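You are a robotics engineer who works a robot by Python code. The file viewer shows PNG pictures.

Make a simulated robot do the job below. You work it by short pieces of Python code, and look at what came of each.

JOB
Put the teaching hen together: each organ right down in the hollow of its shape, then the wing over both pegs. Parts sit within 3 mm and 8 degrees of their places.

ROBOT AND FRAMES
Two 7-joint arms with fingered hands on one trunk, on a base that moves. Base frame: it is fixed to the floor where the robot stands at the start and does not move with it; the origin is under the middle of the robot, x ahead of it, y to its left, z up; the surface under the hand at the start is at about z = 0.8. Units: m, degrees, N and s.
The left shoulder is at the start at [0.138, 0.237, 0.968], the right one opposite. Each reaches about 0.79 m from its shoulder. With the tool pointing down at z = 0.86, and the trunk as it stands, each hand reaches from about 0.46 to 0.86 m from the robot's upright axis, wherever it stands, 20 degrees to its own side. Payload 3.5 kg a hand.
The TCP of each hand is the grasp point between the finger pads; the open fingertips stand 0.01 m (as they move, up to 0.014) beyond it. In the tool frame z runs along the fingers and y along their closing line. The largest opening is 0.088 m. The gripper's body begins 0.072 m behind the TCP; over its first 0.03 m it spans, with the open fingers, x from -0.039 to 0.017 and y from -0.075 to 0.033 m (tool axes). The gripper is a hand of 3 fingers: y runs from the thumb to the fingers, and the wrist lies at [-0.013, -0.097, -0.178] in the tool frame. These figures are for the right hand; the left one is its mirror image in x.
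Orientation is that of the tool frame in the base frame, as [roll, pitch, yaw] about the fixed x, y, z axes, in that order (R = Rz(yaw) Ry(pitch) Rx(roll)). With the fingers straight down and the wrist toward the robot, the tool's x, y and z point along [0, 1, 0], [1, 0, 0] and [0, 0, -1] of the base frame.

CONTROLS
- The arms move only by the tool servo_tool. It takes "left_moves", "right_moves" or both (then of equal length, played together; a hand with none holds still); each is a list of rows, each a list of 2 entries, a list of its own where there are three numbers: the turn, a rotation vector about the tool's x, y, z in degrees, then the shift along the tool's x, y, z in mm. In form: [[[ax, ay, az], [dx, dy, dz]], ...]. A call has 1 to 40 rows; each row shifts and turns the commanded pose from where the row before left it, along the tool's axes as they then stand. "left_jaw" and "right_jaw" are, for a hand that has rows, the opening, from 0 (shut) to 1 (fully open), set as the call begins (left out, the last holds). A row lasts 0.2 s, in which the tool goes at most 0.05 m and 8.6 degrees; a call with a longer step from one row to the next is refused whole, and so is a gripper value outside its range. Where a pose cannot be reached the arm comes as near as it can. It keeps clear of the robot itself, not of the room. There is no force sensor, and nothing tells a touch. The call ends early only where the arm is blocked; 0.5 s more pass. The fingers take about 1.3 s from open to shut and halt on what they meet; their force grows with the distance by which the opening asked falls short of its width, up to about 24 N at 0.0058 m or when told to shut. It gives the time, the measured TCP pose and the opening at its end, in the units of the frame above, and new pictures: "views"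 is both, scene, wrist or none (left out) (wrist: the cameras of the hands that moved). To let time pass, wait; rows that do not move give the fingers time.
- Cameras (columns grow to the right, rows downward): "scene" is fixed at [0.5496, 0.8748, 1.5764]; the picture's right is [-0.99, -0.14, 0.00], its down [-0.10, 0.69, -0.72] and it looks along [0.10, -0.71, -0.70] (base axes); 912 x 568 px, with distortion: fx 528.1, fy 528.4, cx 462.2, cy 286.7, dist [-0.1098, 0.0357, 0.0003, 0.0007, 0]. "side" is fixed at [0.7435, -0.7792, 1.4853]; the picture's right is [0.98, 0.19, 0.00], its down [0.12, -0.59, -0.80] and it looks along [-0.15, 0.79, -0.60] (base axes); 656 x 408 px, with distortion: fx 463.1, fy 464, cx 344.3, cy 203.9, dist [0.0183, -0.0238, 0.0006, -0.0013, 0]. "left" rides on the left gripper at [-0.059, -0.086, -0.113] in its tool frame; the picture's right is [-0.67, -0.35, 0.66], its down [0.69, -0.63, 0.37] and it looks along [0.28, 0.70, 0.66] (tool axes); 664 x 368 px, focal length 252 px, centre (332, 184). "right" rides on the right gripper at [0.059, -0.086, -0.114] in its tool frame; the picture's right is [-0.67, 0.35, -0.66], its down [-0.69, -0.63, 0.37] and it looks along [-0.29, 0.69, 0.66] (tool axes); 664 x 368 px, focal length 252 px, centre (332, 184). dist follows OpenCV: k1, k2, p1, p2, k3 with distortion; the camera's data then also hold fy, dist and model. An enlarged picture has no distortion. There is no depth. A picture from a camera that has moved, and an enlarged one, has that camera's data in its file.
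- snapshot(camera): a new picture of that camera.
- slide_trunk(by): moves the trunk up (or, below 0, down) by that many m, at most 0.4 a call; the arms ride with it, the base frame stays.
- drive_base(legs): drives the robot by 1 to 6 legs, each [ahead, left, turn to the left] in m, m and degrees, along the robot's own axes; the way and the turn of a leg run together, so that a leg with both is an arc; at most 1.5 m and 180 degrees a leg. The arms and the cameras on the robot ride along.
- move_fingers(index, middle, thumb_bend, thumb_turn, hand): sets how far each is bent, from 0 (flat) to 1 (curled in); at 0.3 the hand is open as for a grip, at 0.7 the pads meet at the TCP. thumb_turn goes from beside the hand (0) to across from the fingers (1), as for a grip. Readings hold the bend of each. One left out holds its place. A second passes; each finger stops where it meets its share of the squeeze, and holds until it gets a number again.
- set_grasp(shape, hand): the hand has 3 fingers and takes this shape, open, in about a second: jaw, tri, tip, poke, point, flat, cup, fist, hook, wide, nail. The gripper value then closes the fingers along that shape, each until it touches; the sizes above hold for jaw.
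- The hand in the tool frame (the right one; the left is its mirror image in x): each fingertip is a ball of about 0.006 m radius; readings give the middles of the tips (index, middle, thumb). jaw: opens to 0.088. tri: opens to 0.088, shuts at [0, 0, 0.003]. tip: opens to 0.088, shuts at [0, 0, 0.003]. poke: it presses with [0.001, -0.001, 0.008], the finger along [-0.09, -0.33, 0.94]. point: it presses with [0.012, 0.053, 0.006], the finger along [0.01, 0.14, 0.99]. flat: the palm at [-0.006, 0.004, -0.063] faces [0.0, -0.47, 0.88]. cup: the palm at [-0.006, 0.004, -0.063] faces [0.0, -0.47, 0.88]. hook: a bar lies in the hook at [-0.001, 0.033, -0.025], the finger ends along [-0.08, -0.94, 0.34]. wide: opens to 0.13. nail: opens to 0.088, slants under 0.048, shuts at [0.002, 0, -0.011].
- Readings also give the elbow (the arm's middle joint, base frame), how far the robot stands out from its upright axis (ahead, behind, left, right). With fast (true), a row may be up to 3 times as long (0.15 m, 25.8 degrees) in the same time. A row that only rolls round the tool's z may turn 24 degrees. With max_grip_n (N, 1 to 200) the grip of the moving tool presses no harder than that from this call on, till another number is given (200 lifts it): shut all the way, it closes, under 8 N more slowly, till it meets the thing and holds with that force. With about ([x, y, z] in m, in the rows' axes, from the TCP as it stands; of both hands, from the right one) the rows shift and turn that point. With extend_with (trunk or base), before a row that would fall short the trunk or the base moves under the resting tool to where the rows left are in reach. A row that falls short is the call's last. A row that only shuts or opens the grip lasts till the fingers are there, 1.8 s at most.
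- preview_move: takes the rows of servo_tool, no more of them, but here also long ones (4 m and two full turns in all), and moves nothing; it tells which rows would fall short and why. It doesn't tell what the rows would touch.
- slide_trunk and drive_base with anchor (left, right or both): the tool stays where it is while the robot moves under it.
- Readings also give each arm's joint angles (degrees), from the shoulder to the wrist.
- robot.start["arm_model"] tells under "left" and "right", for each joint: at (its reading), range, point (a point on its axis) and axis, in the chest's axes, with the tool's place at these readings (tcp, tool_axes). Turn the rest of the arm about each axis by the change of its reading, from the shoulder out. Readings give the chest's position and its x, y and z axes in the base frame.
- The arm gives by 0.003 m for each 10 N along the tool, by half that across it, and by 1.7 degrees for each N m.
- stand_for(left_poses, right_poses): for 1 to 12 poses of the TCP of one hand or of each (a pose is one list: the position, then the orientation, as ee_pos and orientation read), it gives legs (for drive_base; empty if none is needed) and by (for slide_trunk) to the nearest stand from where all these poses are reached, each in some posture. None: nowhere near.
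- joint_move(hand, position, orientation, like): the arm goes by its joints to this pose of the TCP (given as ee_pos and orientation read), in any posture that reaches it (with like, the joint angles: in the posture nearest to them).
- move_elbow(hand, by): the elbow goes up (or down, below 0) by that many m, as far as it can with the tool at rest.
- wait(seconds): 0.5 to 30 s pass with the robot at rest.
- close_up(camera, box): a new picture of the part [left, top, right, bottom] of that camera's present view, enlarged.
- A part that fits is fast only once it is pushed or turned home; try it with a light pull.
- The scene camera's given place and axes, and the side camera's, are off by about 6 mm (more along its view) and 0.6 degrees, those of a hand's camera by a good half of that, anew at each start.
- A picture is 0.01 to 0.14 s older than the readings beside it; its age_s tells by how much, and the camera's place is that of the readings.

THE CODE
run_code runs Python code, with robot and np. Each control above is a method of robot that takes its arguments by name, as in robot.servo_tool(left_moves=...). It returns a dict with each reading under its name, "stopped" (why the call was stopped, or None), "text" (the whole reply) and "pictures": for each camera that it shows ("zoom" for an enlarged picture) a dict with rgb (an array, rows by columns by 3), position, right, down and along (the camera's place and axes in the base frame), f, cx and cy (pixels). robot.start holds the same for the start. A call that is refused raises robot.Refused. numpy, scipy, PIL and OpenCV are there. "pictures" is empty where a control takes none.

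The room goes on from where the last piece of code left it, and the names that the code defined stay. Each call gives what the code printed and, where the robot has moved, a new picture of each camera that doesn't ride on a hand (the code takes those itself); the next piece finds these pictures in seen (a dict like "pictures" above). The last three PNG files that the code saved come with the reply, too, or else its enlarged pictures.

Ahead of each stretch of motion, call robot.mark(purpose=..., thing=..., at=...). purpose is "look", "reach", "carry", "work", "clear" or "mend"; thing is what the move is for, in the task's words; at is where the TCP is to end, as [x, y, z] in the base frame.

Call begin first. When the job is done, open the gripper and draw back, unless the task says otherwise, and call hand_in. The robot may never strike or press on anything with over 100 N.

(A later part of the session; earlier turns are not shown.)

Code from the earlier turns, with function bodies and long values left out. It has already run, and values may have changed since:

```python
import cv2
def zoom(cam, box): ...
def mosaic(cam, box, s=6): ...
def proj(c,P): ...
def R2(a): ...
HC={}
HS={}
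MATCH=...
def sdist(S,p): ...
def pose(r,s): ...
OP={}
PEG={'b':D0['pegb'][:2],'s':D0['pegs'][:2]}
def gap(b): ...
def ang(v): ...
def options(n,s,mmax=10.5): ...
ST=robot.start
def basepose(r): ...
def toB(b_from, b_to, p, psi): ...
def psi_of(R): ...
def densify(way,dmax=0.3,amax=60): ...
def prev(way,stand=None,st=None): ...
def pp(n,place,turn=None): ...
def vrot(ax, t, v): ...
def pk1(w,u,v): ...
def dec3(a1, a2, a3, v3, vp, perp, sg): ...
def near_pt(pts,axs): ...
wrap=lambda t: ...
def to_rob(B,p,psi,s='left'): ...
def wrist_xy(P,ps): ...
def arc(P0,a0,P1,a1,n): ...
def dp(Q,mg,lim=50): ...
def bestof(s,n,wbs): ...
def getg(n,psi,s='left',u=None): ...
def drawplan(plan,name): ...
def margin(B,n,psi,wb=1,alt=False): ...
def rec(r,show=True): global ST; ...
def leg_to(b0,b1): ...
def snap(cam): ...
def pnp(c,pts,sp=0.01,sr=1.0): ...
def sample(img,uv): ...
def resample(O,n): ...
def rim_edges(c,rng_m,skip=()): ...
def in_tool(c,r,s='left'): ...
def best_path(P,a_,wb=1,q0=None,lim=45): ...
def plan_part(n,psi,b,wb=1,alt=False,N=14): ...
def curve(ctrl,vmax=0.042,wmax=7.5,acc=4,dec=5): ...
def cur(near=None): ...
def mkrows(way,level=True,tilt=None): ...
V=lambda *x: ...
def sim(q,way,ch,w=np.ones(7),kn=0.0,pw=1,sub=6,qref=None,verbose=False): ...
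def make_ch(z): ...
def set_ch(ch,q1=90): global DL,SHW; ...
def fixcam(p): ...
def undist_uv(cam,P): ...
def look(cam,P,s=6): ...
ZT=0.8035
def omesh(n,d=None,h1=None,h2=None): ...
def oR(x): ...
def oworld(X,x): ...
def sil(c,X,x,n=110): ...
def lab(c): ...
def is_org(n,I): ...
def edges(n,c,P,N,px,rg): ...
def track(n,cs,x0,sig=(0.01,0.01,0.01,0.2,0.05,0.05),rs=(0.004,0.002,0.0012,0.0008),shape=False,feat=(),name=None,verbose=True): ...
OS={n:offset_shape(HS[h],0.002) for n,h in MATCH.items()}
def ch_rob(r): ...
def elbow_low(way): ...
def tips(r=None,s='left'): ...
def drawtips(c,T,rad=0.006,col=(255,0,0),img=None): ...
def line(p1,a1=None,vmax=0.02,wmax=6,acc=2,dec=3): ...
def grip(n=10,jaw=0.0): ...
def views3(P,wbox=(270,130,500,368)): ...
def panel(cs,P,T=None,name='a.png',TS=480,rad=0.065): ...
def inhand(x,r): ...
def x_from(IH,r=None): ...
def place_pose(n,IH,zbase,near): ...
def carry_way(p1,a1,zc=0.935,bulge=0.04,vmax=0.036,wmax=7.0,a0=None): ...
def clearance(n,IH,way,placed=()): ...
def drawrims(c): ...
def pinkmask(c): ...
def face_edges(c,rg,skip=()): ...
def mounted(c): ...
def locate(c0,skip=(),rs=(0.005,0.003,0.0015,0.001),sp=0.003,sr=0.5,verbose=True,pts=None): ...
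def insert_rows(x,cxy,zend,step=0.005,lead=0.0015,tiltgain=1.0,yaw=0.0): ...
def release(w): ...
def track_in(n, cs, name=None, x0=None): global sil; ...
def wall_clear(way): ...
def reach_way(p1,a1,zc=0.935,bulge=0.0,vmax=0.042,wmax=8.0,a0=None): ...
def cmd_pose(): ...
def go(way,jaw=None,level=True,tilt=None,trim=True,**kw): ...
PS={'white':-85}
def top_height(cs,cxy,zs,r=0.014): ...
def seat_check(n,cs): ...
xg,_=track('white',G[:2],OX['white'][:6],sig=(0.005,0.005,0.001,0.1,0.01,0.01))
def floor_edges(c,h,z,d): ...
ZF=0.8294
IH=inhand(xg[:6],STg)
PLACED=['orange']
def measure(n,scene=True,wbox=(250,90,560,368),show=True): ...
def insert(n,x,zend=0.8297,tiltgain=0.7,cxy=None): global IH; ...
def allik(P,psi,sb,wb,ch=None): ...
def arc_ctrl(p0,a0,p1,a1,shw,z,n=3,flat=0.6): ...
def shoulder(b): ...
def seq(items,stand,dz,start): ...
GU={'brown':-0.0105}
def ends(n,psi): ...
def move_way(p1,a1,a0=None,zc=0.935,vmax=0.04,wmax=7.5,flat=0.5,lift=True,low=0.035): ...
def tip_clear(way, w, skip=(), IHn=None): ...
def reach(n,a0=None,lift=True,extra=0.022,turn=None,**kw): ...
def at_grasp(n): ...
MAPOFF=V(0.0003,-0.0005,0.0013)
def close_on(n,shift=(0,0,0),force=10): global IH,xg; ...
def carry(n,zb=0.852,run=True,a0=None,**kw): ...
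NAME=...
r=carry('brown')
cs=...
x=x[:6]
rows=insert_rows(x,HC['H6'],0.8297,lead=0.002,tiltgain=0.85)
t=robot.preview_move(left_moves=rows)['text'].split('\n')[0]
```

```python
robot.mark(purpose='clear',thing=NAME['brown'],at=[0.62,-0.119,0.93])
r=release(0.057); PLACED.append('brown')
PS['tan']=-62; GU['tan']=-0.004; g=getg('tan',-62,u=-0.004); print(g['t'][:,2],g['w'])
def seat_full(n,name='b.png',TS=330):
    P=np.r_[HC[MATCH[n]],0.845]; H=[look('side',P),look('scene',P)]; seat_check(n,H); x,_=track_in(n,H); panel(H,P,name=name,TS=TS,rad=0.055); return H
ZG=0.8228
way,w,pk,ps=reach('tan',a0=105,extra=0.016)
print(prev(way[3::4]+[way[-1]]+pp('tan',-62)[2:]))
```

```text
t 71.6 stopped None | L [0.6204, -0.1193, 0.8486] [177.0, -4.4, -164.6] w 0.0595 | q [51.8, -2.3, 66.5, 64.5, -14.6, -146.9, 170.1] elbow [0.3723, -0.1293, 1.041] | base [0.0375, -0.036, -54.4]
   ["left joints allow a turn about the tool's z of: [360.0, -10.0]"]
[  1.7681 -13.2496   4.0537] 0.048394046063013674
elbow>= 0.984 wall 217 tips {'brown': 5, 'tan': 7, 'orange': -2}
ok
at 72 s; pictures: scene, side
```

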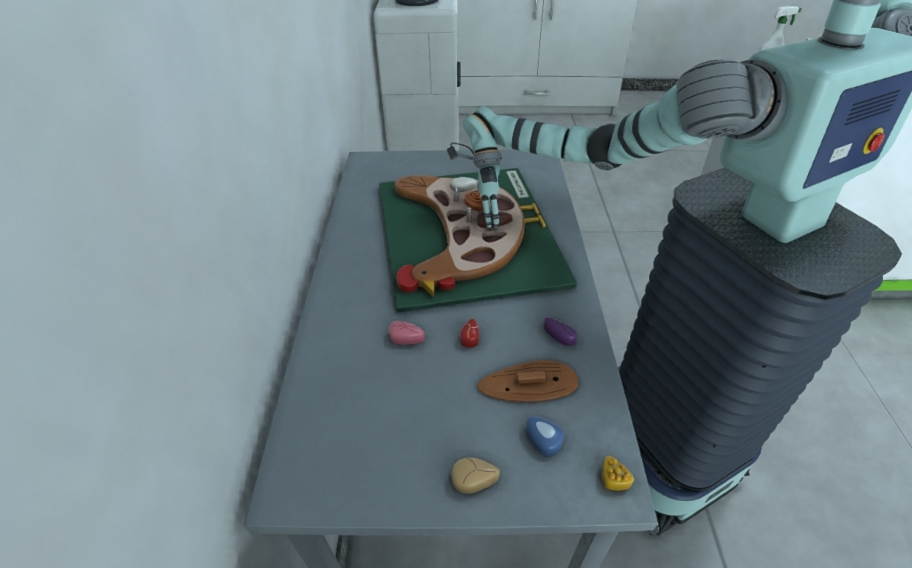

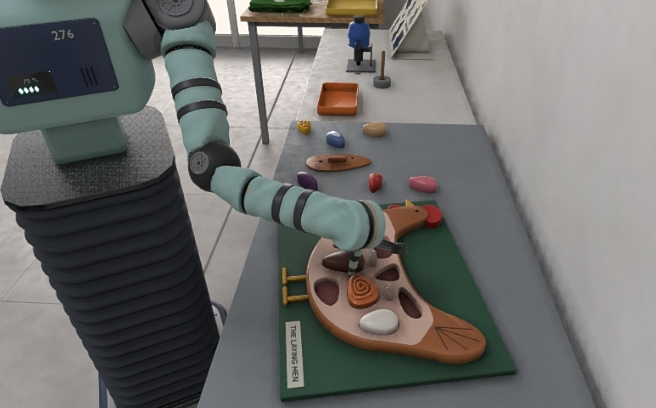

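```python
ZH=0.858
def to_hover(n,a0=None,turn=None,lift=True,jaw=None,**kw):
    pk,pl,t=ends(n,PS[n]); ps=PS[n]+(t if turn is None else turn)
    way=move_way(V(*pk,ZH)-MAPOFF,ps,a0=a0,lift=lift,low=0.02,**kw); el=elbow_low(way); tc=tip_clear(way[2:],ST['left_gripper_width'] if jaw is None else jaw); print('elbow>=',el,'wall',wall_clear(way),'tips',tc)
    if el<0.92: print('not run'); return None
    robot.mark(purpose='reach',thing=NAME[n],at=[*pk,ZG])
    return go(way,jaw=None if jaw is None else jaw/0.088)
def hover_err(n,show=False):
    p,R=pose(ST,'left'); c=mounted(zoom('left',(280,120,560,368)))
    x,_=track(n,[c],np.r_[OP[n][:2],ZT,np.radians(OP[n][2]),0,0],sig=(0.004,0.004,0.002,0.05,0.003,0.003),rs=(0.005,0.003,0.0015,0.001),verbose=True)
    e=np.r_[OP[n][:2],ZT]-x[:3]; print('TCP in map = readings +',np.round((MAPOFF+e)*1e3,1))
    if show: panel([look('scene',p),look('side',p)],p-[0,0,0.015],tips()+MAPOFF+e*0.7,TS=330)
    return e
def descend(n,e,extra=0.02,turn=None):
    pk,pl,t=ends(n,PS[n]); ps=PS[n]+(t if turn is None else turn); w=min(0.088,getg(n,PS[n],u=GU.get(n))['w']+extra)
    return go(line(V(*pk,ZG)-MAPOFF-0.7*e,ps,vmax=0.014),jaw=w/0.088,trim=False)
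r=to_hover('tan',a0=105)
if r and not r['stopped']:
    e=hover_err('tan',True); H=seat_full('brown')
```

```text
elbow>= 0.984 wall 217 tips {'brown': 3, 'orange': 1}
trim [ 2.  -0.8 -1.3]
23 rows to [0.5874 0.4991 0.8567] 106.5
t 76.6 stopped None | L [0.5879, 0.5001, 0.8583] [179.7, -0.1, -163.5] w 0.0585 | q [-5.7, 32.6, 93.1, 69.8, 6.5, -106.3, 99.0] elbow [0.3795, 0.2264, 1.0039] | base [0.0375, -0.036, -54.4]
   ["left joints allow a turn about the tool's z of: [140.0, -40.0]"]
tan pose [584.3 500.7 804.1] yaw 167.2 tilt 0.0 0.0 n [72] med 0.09 mm 
TCP in map = readings + [-0.5 -2.4  0.7]
brown base z by stereo 827.9 (match 0.10)
brown pose [ 610.7 -120.1  829.9] yaw 0.1 tilt 2.5 -0.2 n [56, 57] med 0.13 mm 
   offset from hollow [ 0.3 -0.2] base z 829.9
at 77 s; pictures: scene, side, a.png, b.png
```

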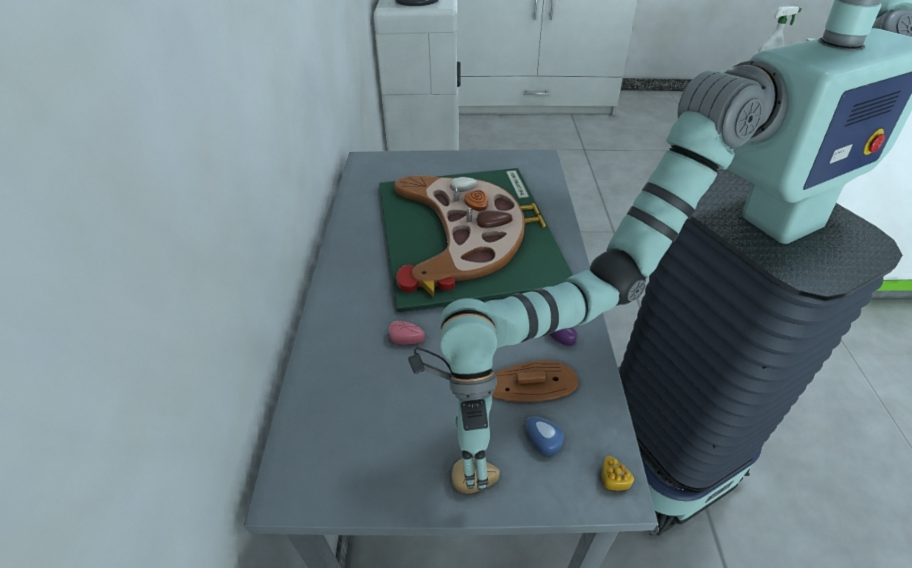

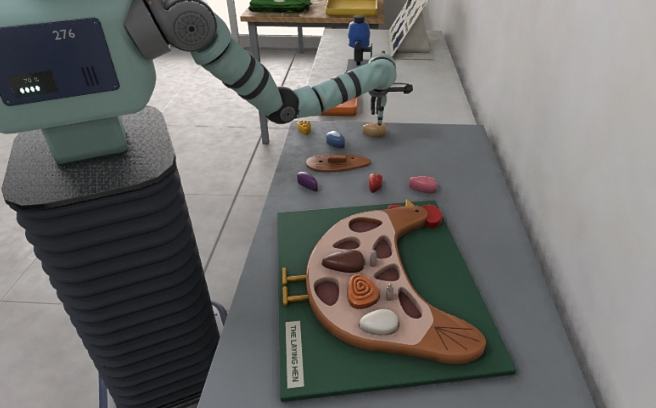

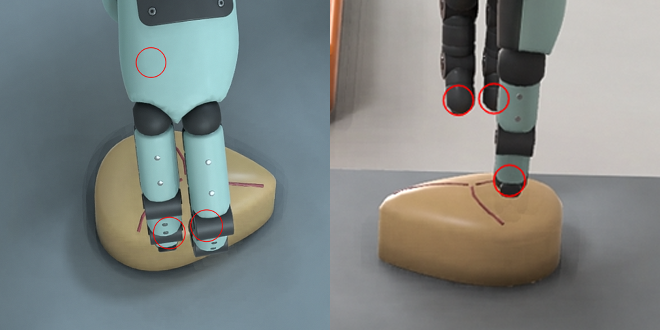

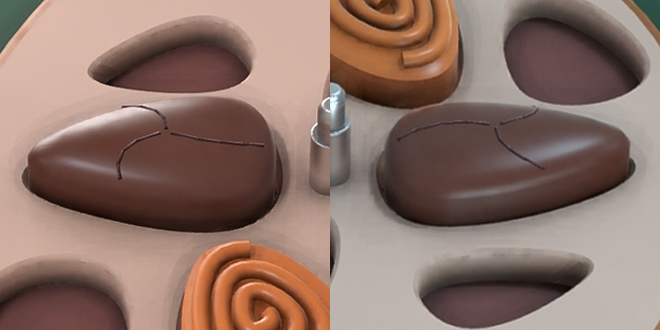

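```python
def pick_and_carry(n,e,extra=0.02,turn=None,**kw):
    r=descend(n,e,extra,turn)
    if not r or r['stopped']: return None
    close_on(n); we=getg(n,PS[n],u=GU.get(n))['w']
    if not (we-0.0055<ST['left_gripper_width']<we+0.003) or np.linalg.norm(xg[:2]-OP[n][:2])>0.005: print('grip looks odd'); return None
    r=carry(n,a0=None if turn is None else PS[n]+turn,**kw)
    if r and not r['stopped']: return measure(n)
out=pick_and_carry('tan',e)
```

```text
5 rows to [0.588  0.5005 0.8219] 106.5
t 78.0 stopped None | L [0.5884, 0.4996, 0.8193] [-179.8, 0.2, -163.3] w 0.0697 | q [-6.7, 32.1, 91.0, 63.2, 5.1, -98.8, 100.4] elbow [0.375, 0.2266, 1.0013] | base [0.0375, -0.036, -54.4]
   ["left joints allow a turn about the tool's z of: [130.0, -40.0]"]
t 79.5 stopped None | L [0.5884, 0.4995, 0.8193] [-179.8, 0.2, -163.3] w 0.0445 | q [-6.7, 32.1, 91.0, 63.2, 5.1, -98.8, 100.4] elbow [0.3748, 0.2267, 1.0016] | base [0.0375, -0.036, -54.4]
   ["left joints allow a turn about the tool's z of: [130.0, -40.0]"]
[[-0.0059, 0.0283, 0.0029], [0.0089, 0.0267, 0.0042], [0.0, -0.0295, 0.0013]] expected width 48.4
tan pose [584.  496.8 803.6] yaw 168.2 tilt 0.2 -0.3 n [59, 80] med 0.19 mm 
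moved [ 0.5 -1.9] in hand [ 0.0051 -0.0007  0.017 ]
31 elbow>= 0.947 wall 240 gaps {}
trim [ 1.2  0.2 -0.1]
31 rows to [0.6226 0.0048 0.8677] -61.5
t 86.2 stopped None | L [0.6236, 0.0061, 0.8676] [-180.0, -0.1, 28.6] w 0.043 | q [-2.4, 13.0, 49.4, 110.3, 77.1, -109.9, -8.6] elbow [0.3174, 0.1424, 0.9487] | base [0.0375, -0.036, -54.4]
   ["left joints allow a turn about the tool's z of: [240.0, -70.0]"]
locate left 239 pts, med 0.31 mm shift [ 1.5 -1.1  0.3] rot [-0.05  0.08  0.06] mount [-0.4  0.1 -1.6] [0.04 0.18 0.37]
by readings [1.1 1.3] 851.9 [ 0.1 -0.  -0.4]
tan pose [628.1   7.7 852.7] yaw -0.2 tilt 0.6 -0.3 n [69, 97, 51] med 0.12 mm 
   offset from hollow [1.  0.4]
at 86 s; pictures: scene, side, a.png
```

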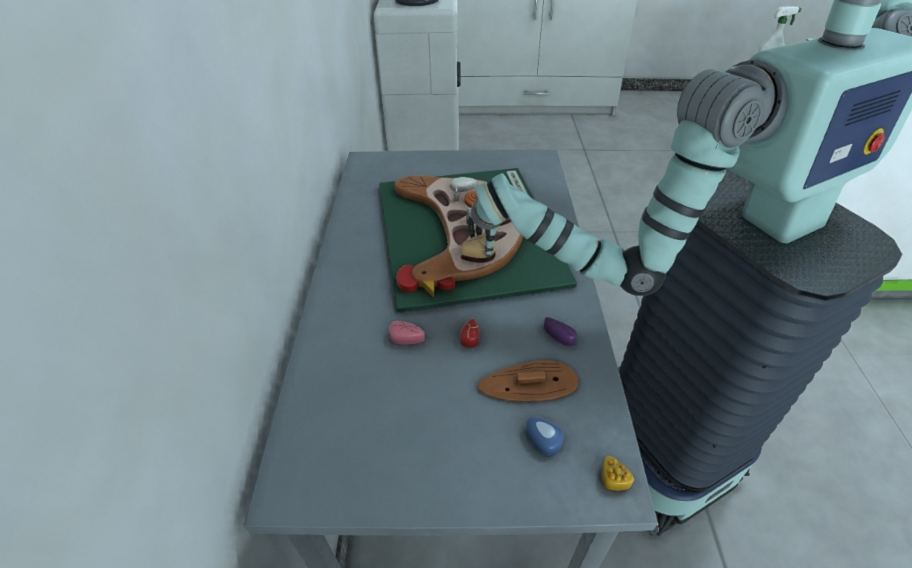

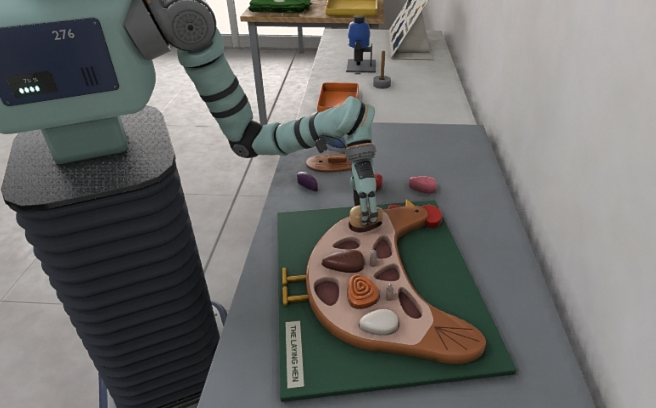

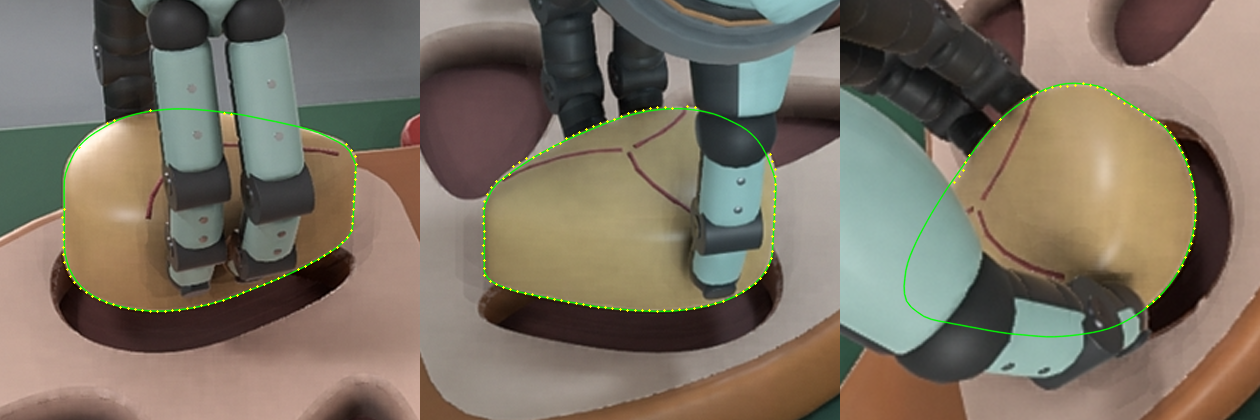

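```python
def zstop(x):
    h=inhand(x,ST)[0][2]; return max(0.8297,0.841+0.0005-(h-0.0035-0.006))
x,cs=out; print(zstop(x))
xx,xp=insert('tan',x,zend=zstop(x))
```

```text
0.8347803451773338
t 87.6 stopped None | L [0.6224, 0.0054, 0.8492] [179.6, 0.1, 28.5] w 0.043 | q [-4.2, 12.8, 47.5, 108.0, 75.3, -103.9, -12.3] elbow [0.3141, 0.1504, 0.9444] | base [0.0375, -0.036, -54.4]
   ["left joints allow a turn about the tool's z of: [240.0, -70.0]"]
by readings [-0.2 -0.5] 834.3 [-0.3  0.1 -0.3] width change 0.0
locate left 215 pts, med 0.35 mm shift [ 1.2 -0.8  0.9] rot [-0.02  0.11  0.15] mount [-0.6 -0.  -2.3] [-0.04  0.18  0.32]
tan pose [627.8   2.3 833. ] yaw -6.0 tilt -11.6 -2.1 n [27, 26] med 0.13 mm 
   offset from hollow [ 0.7 -5.1] base z 833.0
at 88 s; pictures: scene, side, a.png
```

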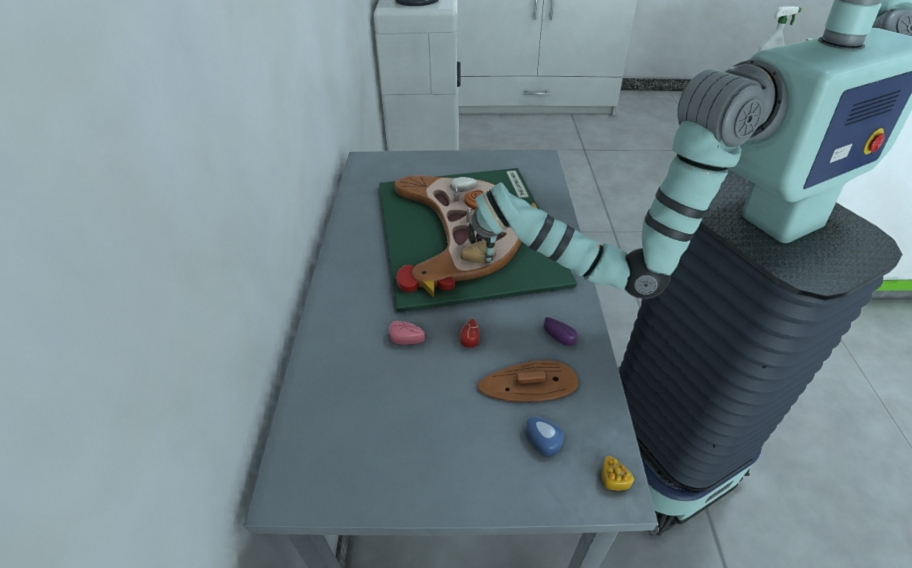

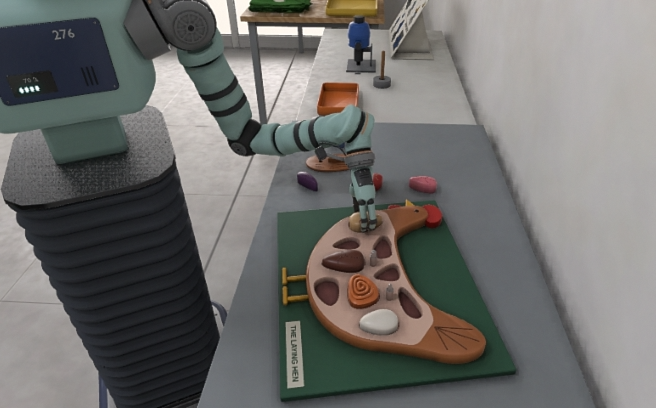

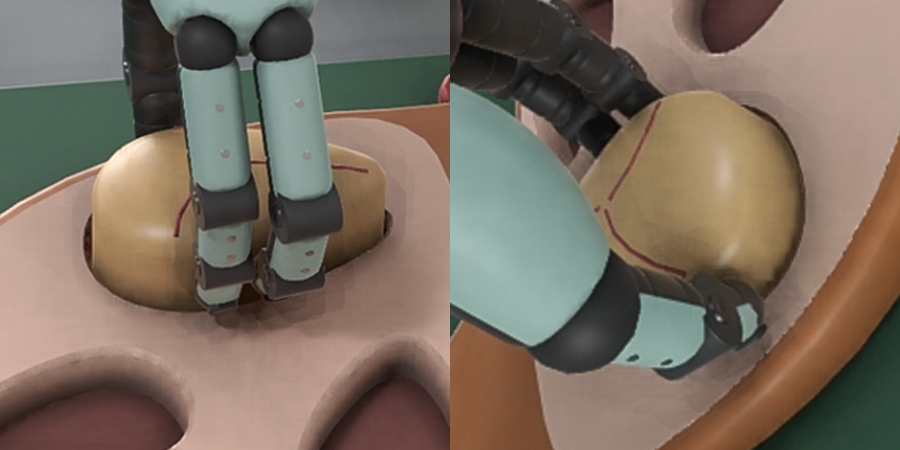

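```python
def descend(n,e,extra=0.02,turn=None):
    pk,pl,t=ends(n,PS[n]); ps=PS[n]+(t if turn is None else turn); w=min(0.088,getg(n,PS[n],u=GU.get(n))['w']+extra)
    return go(line(V(*pk,ZG)-MAPOFF-0.4*e,ps,vmax=0.014),jaw=w/0.088,trim=True)
ZG=0.8235
robot.mark(purpose='clear',thing=NAME['tan'],at=[0.622,0.005,0.93])
r=release(0.058); PLACED.append('tan')
PS['pink']=3; GU['pink']=-0.006
for p_ in(0,3,6): print([ (np.round(getg('pink',p_,u=u)['t'][:,2]).tolist()) for u in(-0.009,-0.006,-0.003)])
r=to_hover('pink',a0=-62)
if r and not r['stopped']:
    e=hover_err('pink'); H=seat_full('tan')
```

```text
t 88.8 stopped None | L [0.6223, 0.0052, 0.8495] [179.6, 0.1, 28.5] w 0.057 | q [-4.2, 12.8, 47.5, 108.0, 75.3, -104.0, -12.2] elbow [0.3141, 0.1504, 0.9444] | base [0.0375, -0.036, -54.4]
   ["left joints allow a turn about the tool's z of: [240.0, -70.0]"]
[[2.0, -8.0, -2.0], [-4.0, -10.0, 1.0], [-7.0, -14.0, 4.0]]
[[2.0, -5.0, -0.0], [-2.0, -9.0, 2.0], [-4.0, -12.0, 6.0]]
[[3.0, -3.0, 2.0], [-0.0, -7.0, 4.0], [-1.0, -9.0, 7.0]]
elbow>= 0.947 wall 146 tips {'tan': 3}
trim [ 1.7  0.4 -0.3]
26 rows to [0.7534 0.2269 0.8567] 86.4
t 95.0 stopped None | L [0.7538, 0.2282, 0.8544] [179.9, -0.2, 176.3] w 0.057 | q [20.2, 30.2, 64.8, 67.6, -1.6, -113.1, 110.5] elbow [0.4507, 0.0936, 1.0038] | base [0.0375, -0.036, -54.4]
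   ["left joints allow a turn about the tool's z of: [160.0, -40.0]"]
pink pose [748.7 226.8 803.9] yaw 83.8 tilt 0.0 -0.0 n [44] med 0.09 mm 
TCP in map = readings + [-0.7 -0.3  0.9]
tan base z by stereo 829.9 (match 0.32)
tan pose [627.6   6.8 830.3] yaw -2.3 tilt -1.6 -0.8 n [52, 62] med 0.12 mm 
   offset from hollow [ 0.5 -0.6] base z 830.3
at 95 s; pictures: scene, side, b.png
```

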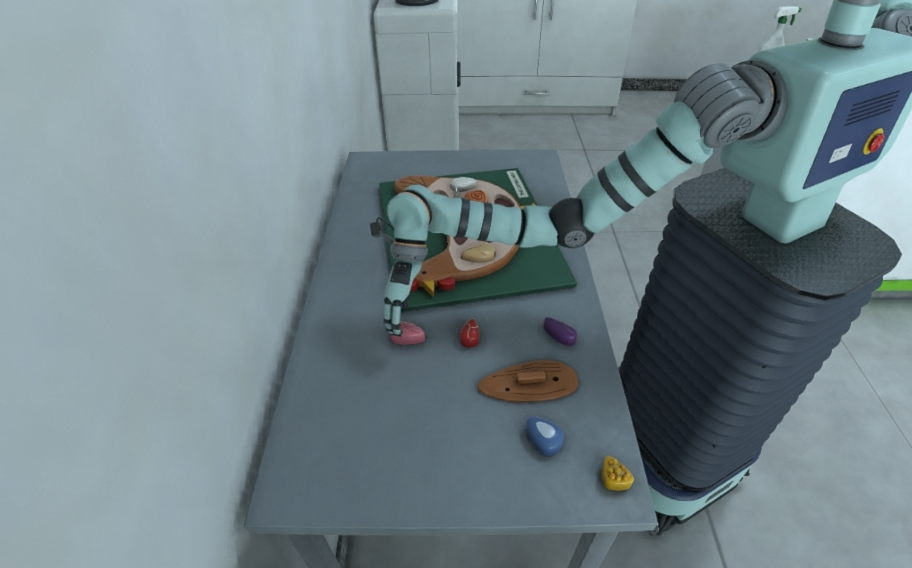

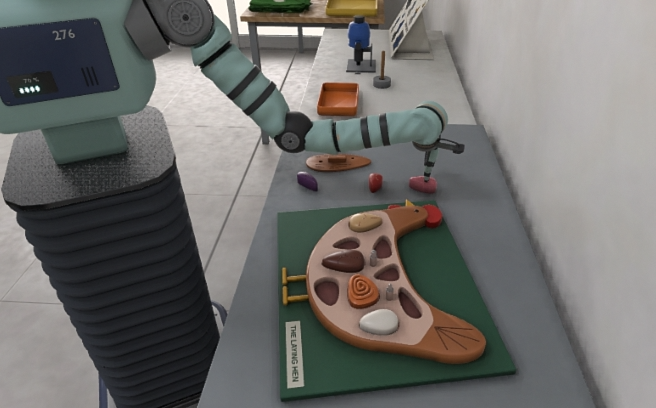

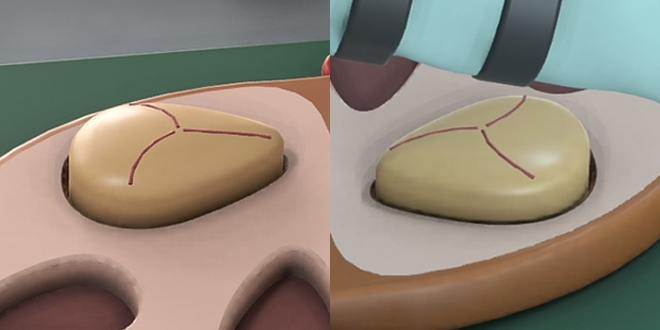

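```python
out=pick_and_carry('pink',e)
```

```text
trim [ 1.1  1.3 -1.7]
4 rows to [0.7538 0.2268 0.8224] 86.4
t 96.1 stopped None | L [0.7541, 0.2277, 0.8228] [179.9, -0.2, 176.3] w 0.057 | q [19.1, 30.6, 63.2, 61.1, -2.8, -106.9, 112.3] elbow [0.4507, 0.0947, 1.0039] | base [0.0375, -0.036, -54.4]
   ["left joints allow a turn about the tool's z of: [150.0, -30.0]"]
t 97.8 stopped None | L [0.7541, 0.2278, 0.8226] [179.9, -0.2, 176.3] w 0.0339 | q [19.0, 30.6, 63.2, 61.1, -2.8, -106.8, 112.3] elbow [0.4507, 0.0947, 1.0039] | base [0.0375, -0.036, -54.4]
   ["left joints allow a turn about the tool's z of: [150.0, -30.0]"]
[[-0.0054, 0.0222, 0.0031], [0.009, 0.0209, 0.003], [-0.0001, -0.023, 0.0022]] expected width 37.0
pink pose [747.8 225.  803.3] yaw 81.1 tilt 0.0 -0.1 n [48, 63] med 0.24 mm 
moved [ 0.1 -2. ] in hand [ 0.0063 -0.0027  0.0206]
19 elbow>= 0.951 wall 145 gaps {'pegb': 15}
trim [-1.8  1.1 -0.8]
19 rows to [ 0.6797 -0.0667  0.8713] 5.2
t 102.0 stopped None | L [0.6797, -0.0673, 0.8709] [180.0, 0.3, 95.9] w 0.0336 | q [9.2, 12.0, 28.6, 105.9, 19.7, -103.4, 65.5] elbow [0.3466, 0.0762, 0.9498] | base [0.0375, -0.036, -54.4]
   ["left joints allow a turn about the tool's z of: [300.0, -120.0]"]
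locate left 148 pts, med 0.34 mm shift [ 0.   0.5 -1.1] rot [-0.03 -0.37  0.13] mount [ 1.2  1.4 -1.9] [ 0.22 -0.1   0.25]
by readings [-0.  -0.8] 851.5 [ 0.7 -0.5  0. ]
pink pose [677.6 -61.5 852.5] yaw 1.5 tilt -1.5 -1.8 n [108, 92, 51] med 0.28 mm 
   offset from hollow [ 0.9 -0.3]
at 102 s; pictures: scene, side, a.png
```

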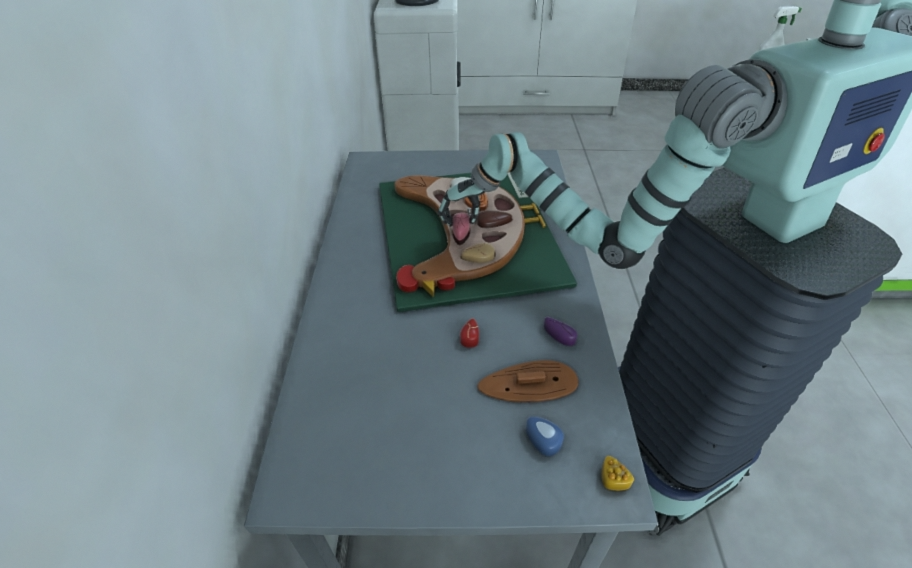

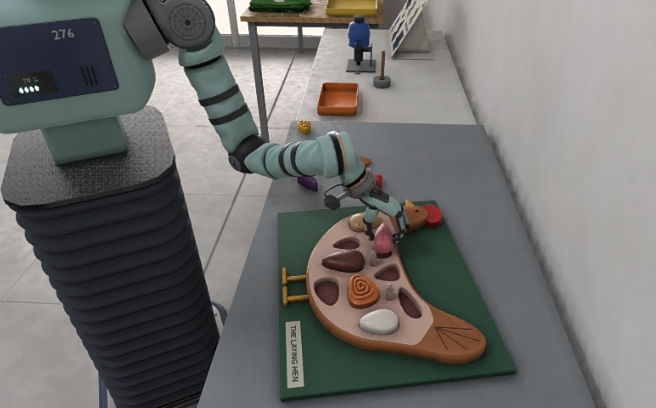

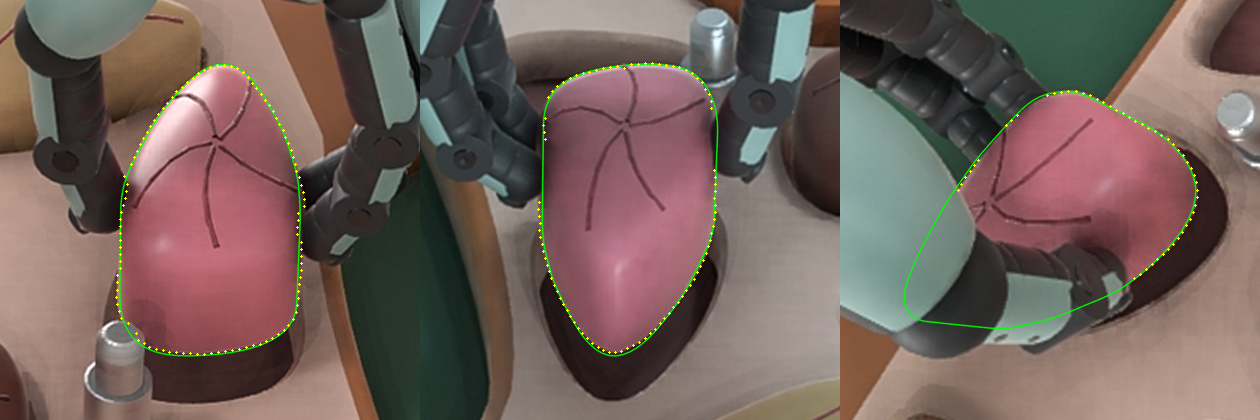

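```python
def insert(n,x,zend=None,tiltgain=0.7,cxy=None):
    global IH
    zend=zstop(x) if zend is None else zend
    rows=insert_rows(x,HC[MATCH[n]] if cxy is None else cxy,zend,lead=0.002,tiltgain=tiltgain); IH=inhand(x,ST); w0=ST['left_gripper_width']
    t=robot.preview_move(left_moves=rows)['text'].split('\n')[0]
    if 'short' in t: print('NOT RUN',t); return False
    r=rec(robot.servo_tool(left_moves=rows)); xp=x_from(IH)
    print('aim z %.1f;'%(zend*1e3),'by readings',np.round((xp[:2]-HC[MATCH[n]])*1e3,1),round(xp[2]*1e3,1),np.round(np.degrees(xp[3:]),1),'width change %.1f'%((ST['left_gripper_width']-w0)*1e3))
    P=np.r_[HC[MATCH[n]],0.845]; cs=[look('side',P),look('scene',P),mounted(zoom('left',[250,90,560,368]))]
    xx,_=track_in(n,cs[:2],x0=np.r_[HC[MATCH[n]],zend,0,0,0]); panel(cs,P,TS=340,rad=0.055)
    return not r['stopped'] and xp[2]<zend+0.0035
x,cs=out; ok=insert('pink',x); print(ok)
```

```text
t 103.5 stopped None | L [0.6795, -0.0676, 0.8501] [-179.0, -1.0, 94.1] w 0.0336 | q [8.2, 12.8, 27.2, 102.4, 19.2, -99.7, 64.0] elbow [0.3513, 0.0793, 0.9512] | base [0.0375, -0.036, -54.4]
   ["left joints allow a turn about the tool's z of: [300.0, -120.0]"]
aim z 831.4; by readings [ 0.5 -0.1] 831.9 [-0.3 -0.3 -0.7] width change 0.0
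pink pose [676.3 -60.4 830.6] yaw 0.3 tilt -2.9 3.6 n [65, 43] med 0.13 mm 
   offset from hollow [-0.3  0.7] base z 830.6
True
at 104 s; pictures: scene, side, a.png
```

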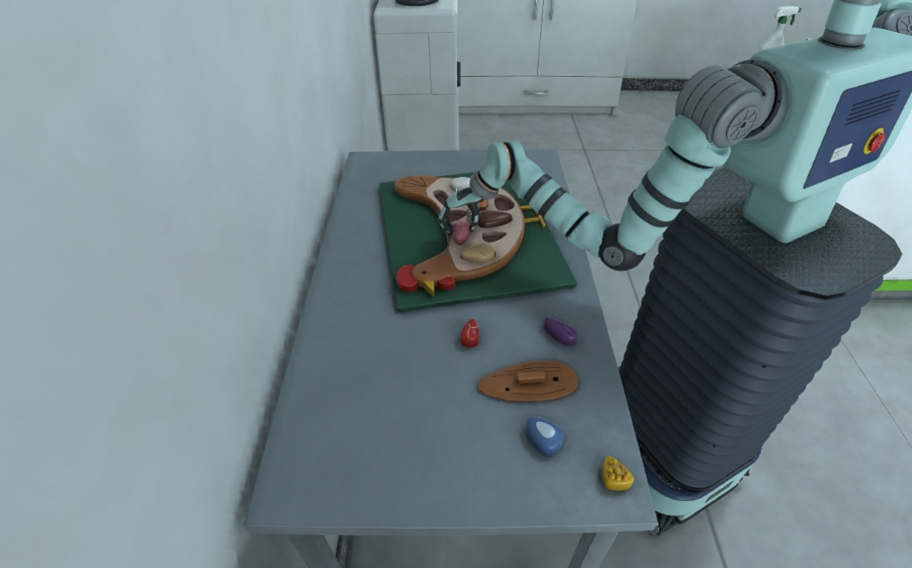

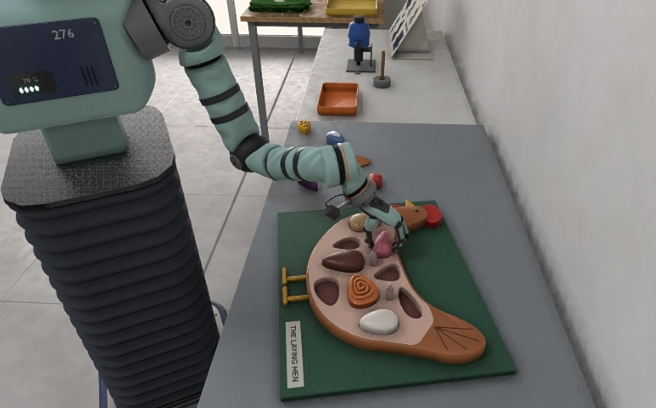

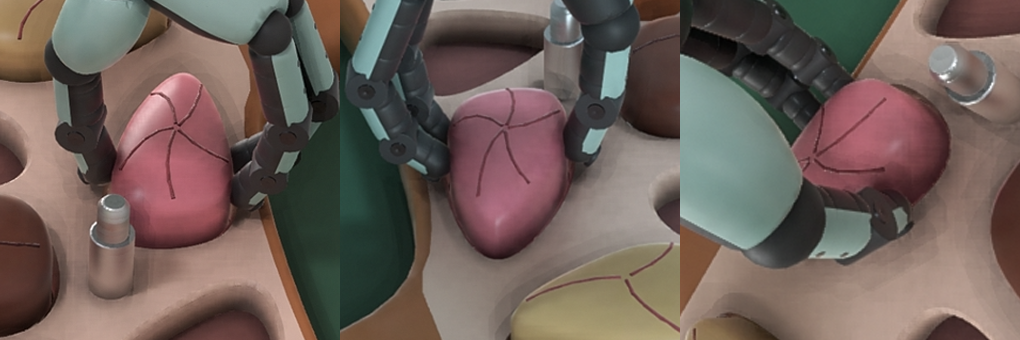

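```python
robot.mark(purpose='clear',thing=NAME['pink'],at=[0.68,-0.068,0.93])
r=release(0.048); PLACED.append('pink')
def side_gaps(n,psi,u=None):
    g=getg(n,psi,u=u); W=g['t'][:,:2]@g['Rt'].T+HC[MATCH[n]]; out=[]
    for w in W:
        d={o:sdist(OS[o],(w-HC[MATCH[o]])[None])[0]-0.006 for o in PLACED}; d.update({'peg'+k:np.linalg.norm(w-p_)-0.0125 for k,p_ in PEG.items()}); k=min(d,key=d.get); out.append((k,round(d[k]*1e3)))
    print(n,psi,'u %.1f w %.1f'%(g['u']*1e3,g['w']*1e3),np.round(g['t'][:,2]),out)
for p_ in(-50,-45,-40,-35): side_gaps('red',p_)
PS['red']=-42
r=to_hover('red',a0=3)
if r and not r['stopped']:
    e=hover_err('red'); H=seat_full('pink')
```

```text
t 104.7 stopped None | L [0.6794, -0.0676, 0.8504] [-179.0, -1.0, 94.1] w 0.0459 | q [8.2, 12.8, 27.2, 102.5, 19.2, -99.8, 64.0] elbow [0.3513, 0.0793, 0.9512] | base [0.0375, -0.036, -54.4]
   ["left joints allow a turn about the tool's z of: [300.0, -120.0]"]
red -50 u 4.5 w 35.2 [ 19. -17.   1.] [('brown', 5), ('brown', 13), ('tan', 21)]
red -45 u 3.5 w 35.5 [ 23. -16.   3.] [('brown', 5), ('brown', 14), ('tan', 24)]
red -40 u 2.5 w 36.0 [ 26. -16.   6.] [('brown', 6), ('brown', 15), ('tan', 27)]
red -35 u 0.5 w 36.8 [ 31. -12.   9.] [('brown', 6), ('brown', 16), ('tan', 31)]
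elbow>= 0.944 wall 256 tips {'pink': 2}
trim [-0.4 -0.8  1. ]
15 rows to [0.6232 0.216  0.8567] 18.5
t 108.0 stopped None | L [0.6229, 0.2156, 0.8571] [-179.8, -0.3, 108.4] w 0.0462 | q [-13.2, 5.8, 62.4, 116.4, 36.6, -92.9, 42.2] elbow [0.2537, 0.177, 0.9468] | base [0.0375, -0.036, -54.4]
   ["left joints allow a turn about the tool's z of: [280.0, -160.0]"]
red pose [623.5 211.2 801. ] yaw 60.1 tilt -0.0 -0.2 n [94] med 0.12 mm 
TCP in map = readings + [-0.5  0.3  3.8]
pink base z by stereo 829.7 (match 0.42)
pink pose [677.5 -60.7 829.1] yaw 1.0 tilt -2.9 -0.3 n [71, 54] med 0.12 mm 
   offset from hollow [0.8 0.5] base z 829.1
at 108 s; pictures: scene, side, b.png
```

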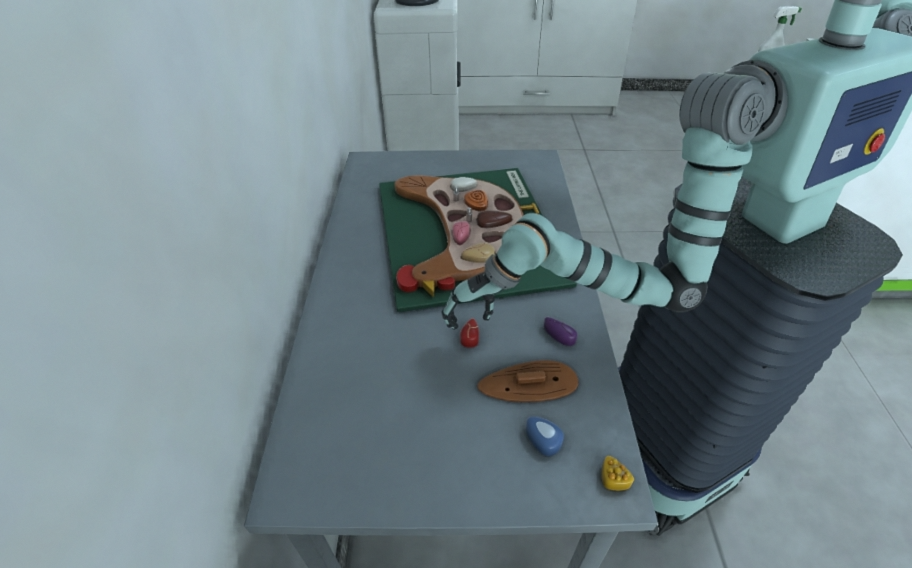

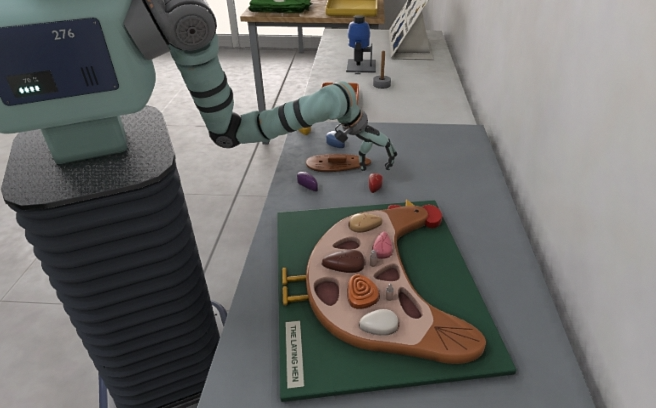

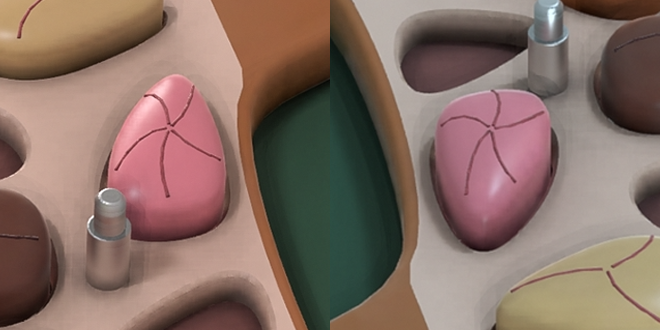

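```python
out=pick_and_carry('red',e)
```

```text
trim [-0.4 -0.1  0.5]
5 rows to [0.6236 0.2156 0.8212] 18.5
t 109.3 stopped None | L [0.6237, 0.2147, 0.8225] [179.9, 0.3, 108.5] w 0.0545 | q [-13.9, 4.2, 60.3, 111.2, 32.1, -83.3, 39.2] elbow [0.2441, 0.1716, 0.9492] | base [0.0375, -0.036, -54.4]
   ["left joints allow a turn about the tool's z of: [280.0, -160.0]"]
t 110.8 stopped None | L [0.6237, 0.2149, 0.8225] [179.9, 0.3, 108.5] w 0.0316 | q [-14.0, 4.2, 60.3, 111.2, 32.1, -83.3, 39.2] elbow [0.2422, 0.1726, 0.9478] | base [0.0375, -0.036, -54.4]
   ["left joints allow a turn about the tool's z of: [280.0, -160.0]"]
[[-0.0056, 0.0197, 0.0029], [0.0101, 0.0217, 0.0024], [-0.0004, -0.023, 0.0034]] expected width 35.8
red pose [621.  211.1 803.5] yaw 61.8 tilt 0.4 0.1 n [67, 77] med 0.17 mm 
moved [-1.7 -0.9] in hand [-0.0021 -0.0039  0.0203]
17 elbow>= 0.943 wall 278 gaps {'brown': 7}
trim [-0.5 -0.3  0.7]
17 rows to [ 0.6081 -0.0624  0.871 ] -43.3
t 114.7 stopped None | L [0.6075, -0.0634, 0.87] [-179.9, -0.3, 47.0] w 0.0311 | q [-4.3, 12.0, 32.1, 118.0, 53.4, -97.2, 17.4] elbow [0.308, 0.1398, 0.9441] | base [0.0375, -0.036, -54.4]
   ["left joints allow a turn about the tool's z of: [270.0, -70.0]"]
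locate left 132 pts, med 0.39 mm shift [ 1.9 -1.1 -0.7] rot [-0.13  0.12 -0.05] mount [ 0.3 -0.  -0.7] [0.14 0.28 0.39]
by readings [-0.6 -0.9] 851.0 [ 0.3  0.6 -0.3]
red pose [605.4 -62.3 852.8] yaw 1.5 tilt -0.6 -0.6 n [81, 85, 68] med 0.19 mm 
   offset from hollow [ 1.2 -0.6]
at 115 s; pictures: scene, side, a.png
```

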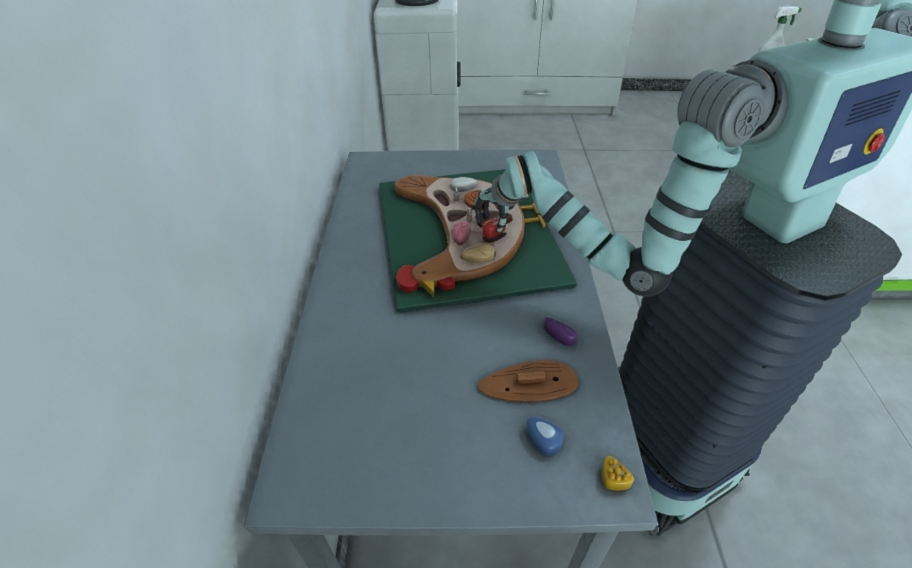

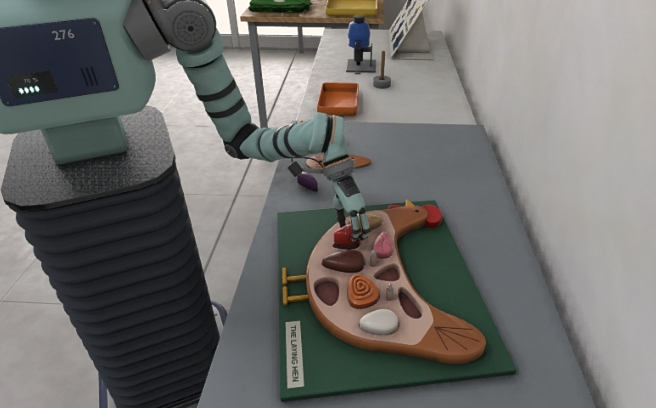

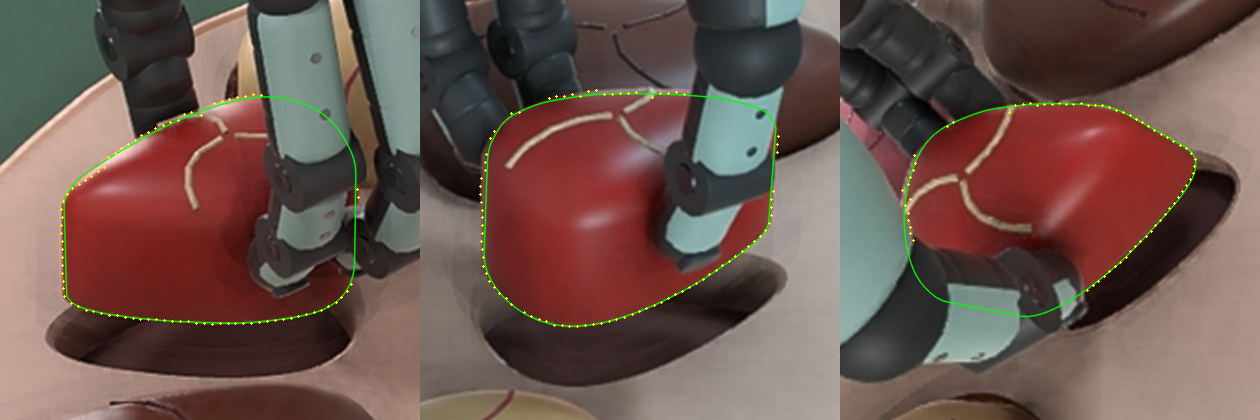

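```python
x,cs=out; ok=insert('red',x,zend=max(0.833,zstop(x))); print(ok)
```

```text
t 116.2 stopped None | L [0.6086, -0.0625, 0.8521] [-179.2, -0.1, 45.5] w 0.031 | q [-5.0, 12.0, 31.3, 115.1, 52.9, -93.8, 14.0] elbow [0.3042, 0.1412, 0.9446] | base [0.0376, -0.036, -54.4]
   ["left joints allow a turn about the tool's z of: [260.0, -60.0]"]
aim z 833.0; by readings [2.2 0.5] 835.0 [-0.  -0.3  0.1] width change -0.1
red pose [599.1 -59.5 833.4] yaw 5.3 tilt -1.5 12.2 n [34, 35] med 0.22 mm 
   offset from hollow [-5.   2.2] base z 833.4
True
at 116 s; pictures: scene, side, a.png
```

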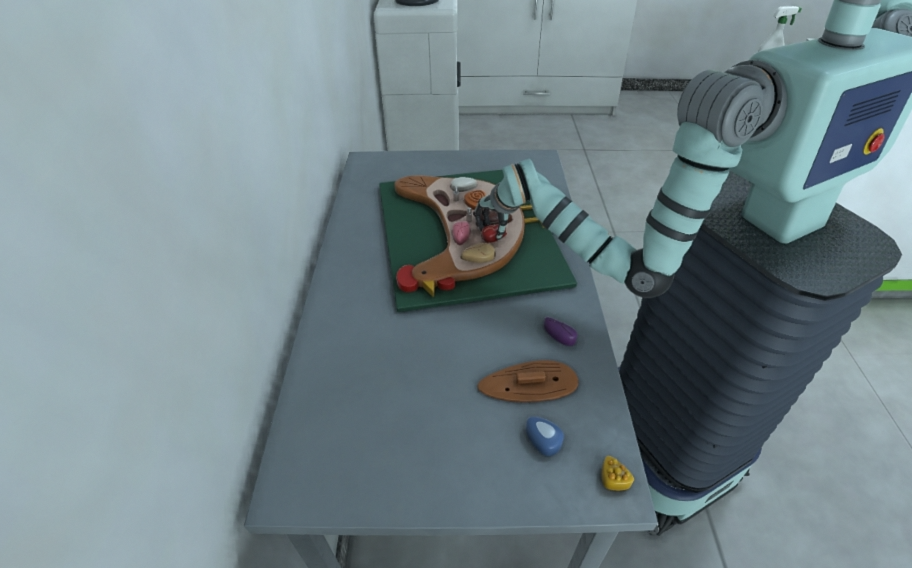

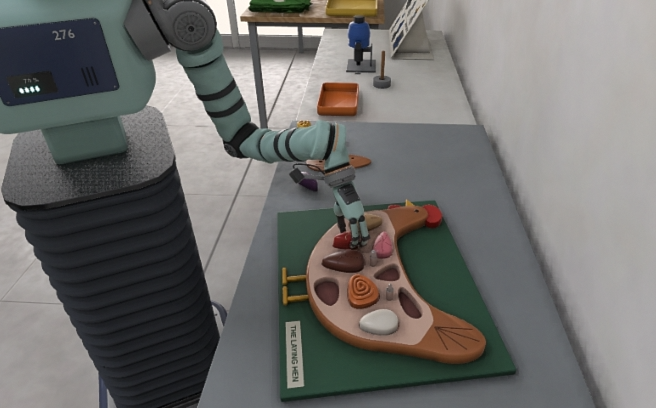

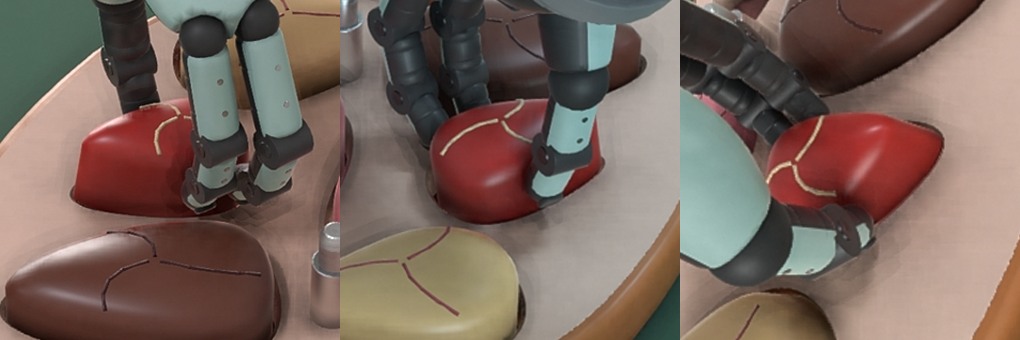

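```python
P=np.r_[HC['H5'],0.845]; cs=[look('side',P),look('scene',P),locate(mosaic('left',[290,120,520,330],s=4),skip=[MATCH[k] for k in PLACED+['red']],sp=0.002,sr=0.3,rs=(0.003,0.002,0.001))]
xx,_=track_in('red',cs,x0=np.r_[0.600,-0.060,0.834,0.05,0,0.17])
tl=[]
for c in cs:
    im=drawrims(c); Xw=oworld(omesh('red')[:120],xx); cv2.polylines(im,[np.round((proj(c,Xw)-0.5)*8).astype(np.int32)],True,(0,255,0),1,cv2.LINE_AA,3); d=dict(c); d['rgb']=im; tl.append(d)
panel(cs,P,TS=500,rad=0.042); panel(tl,P,TS=500,rad=0.042,name='b.png'); print(Xw[:,2].min(),Xw[:,2].max(),sdist(HS['H5'],Xw[:,:2]-HC['H5']).max())
```

```text
locate left 31 pts, med 0.21 mm shift [-0.6  0.  -0.2] rot [ 0.   -0.01  0.03] mount [ 1.5  0.8 -3.1] [0.02 0.13 0.47]
red pose [599.  -58.7 834.1] yaw 1.9 tilt 0.9 16.4 n [31, 41, 24] med 0.29 mm 
   offset from hollow [-5.2  3.1] base z 834.1
0.8273996155061315 0.8416038155568564 0.003356875943291239
at 116 s; pictures: a.png, b.png
```

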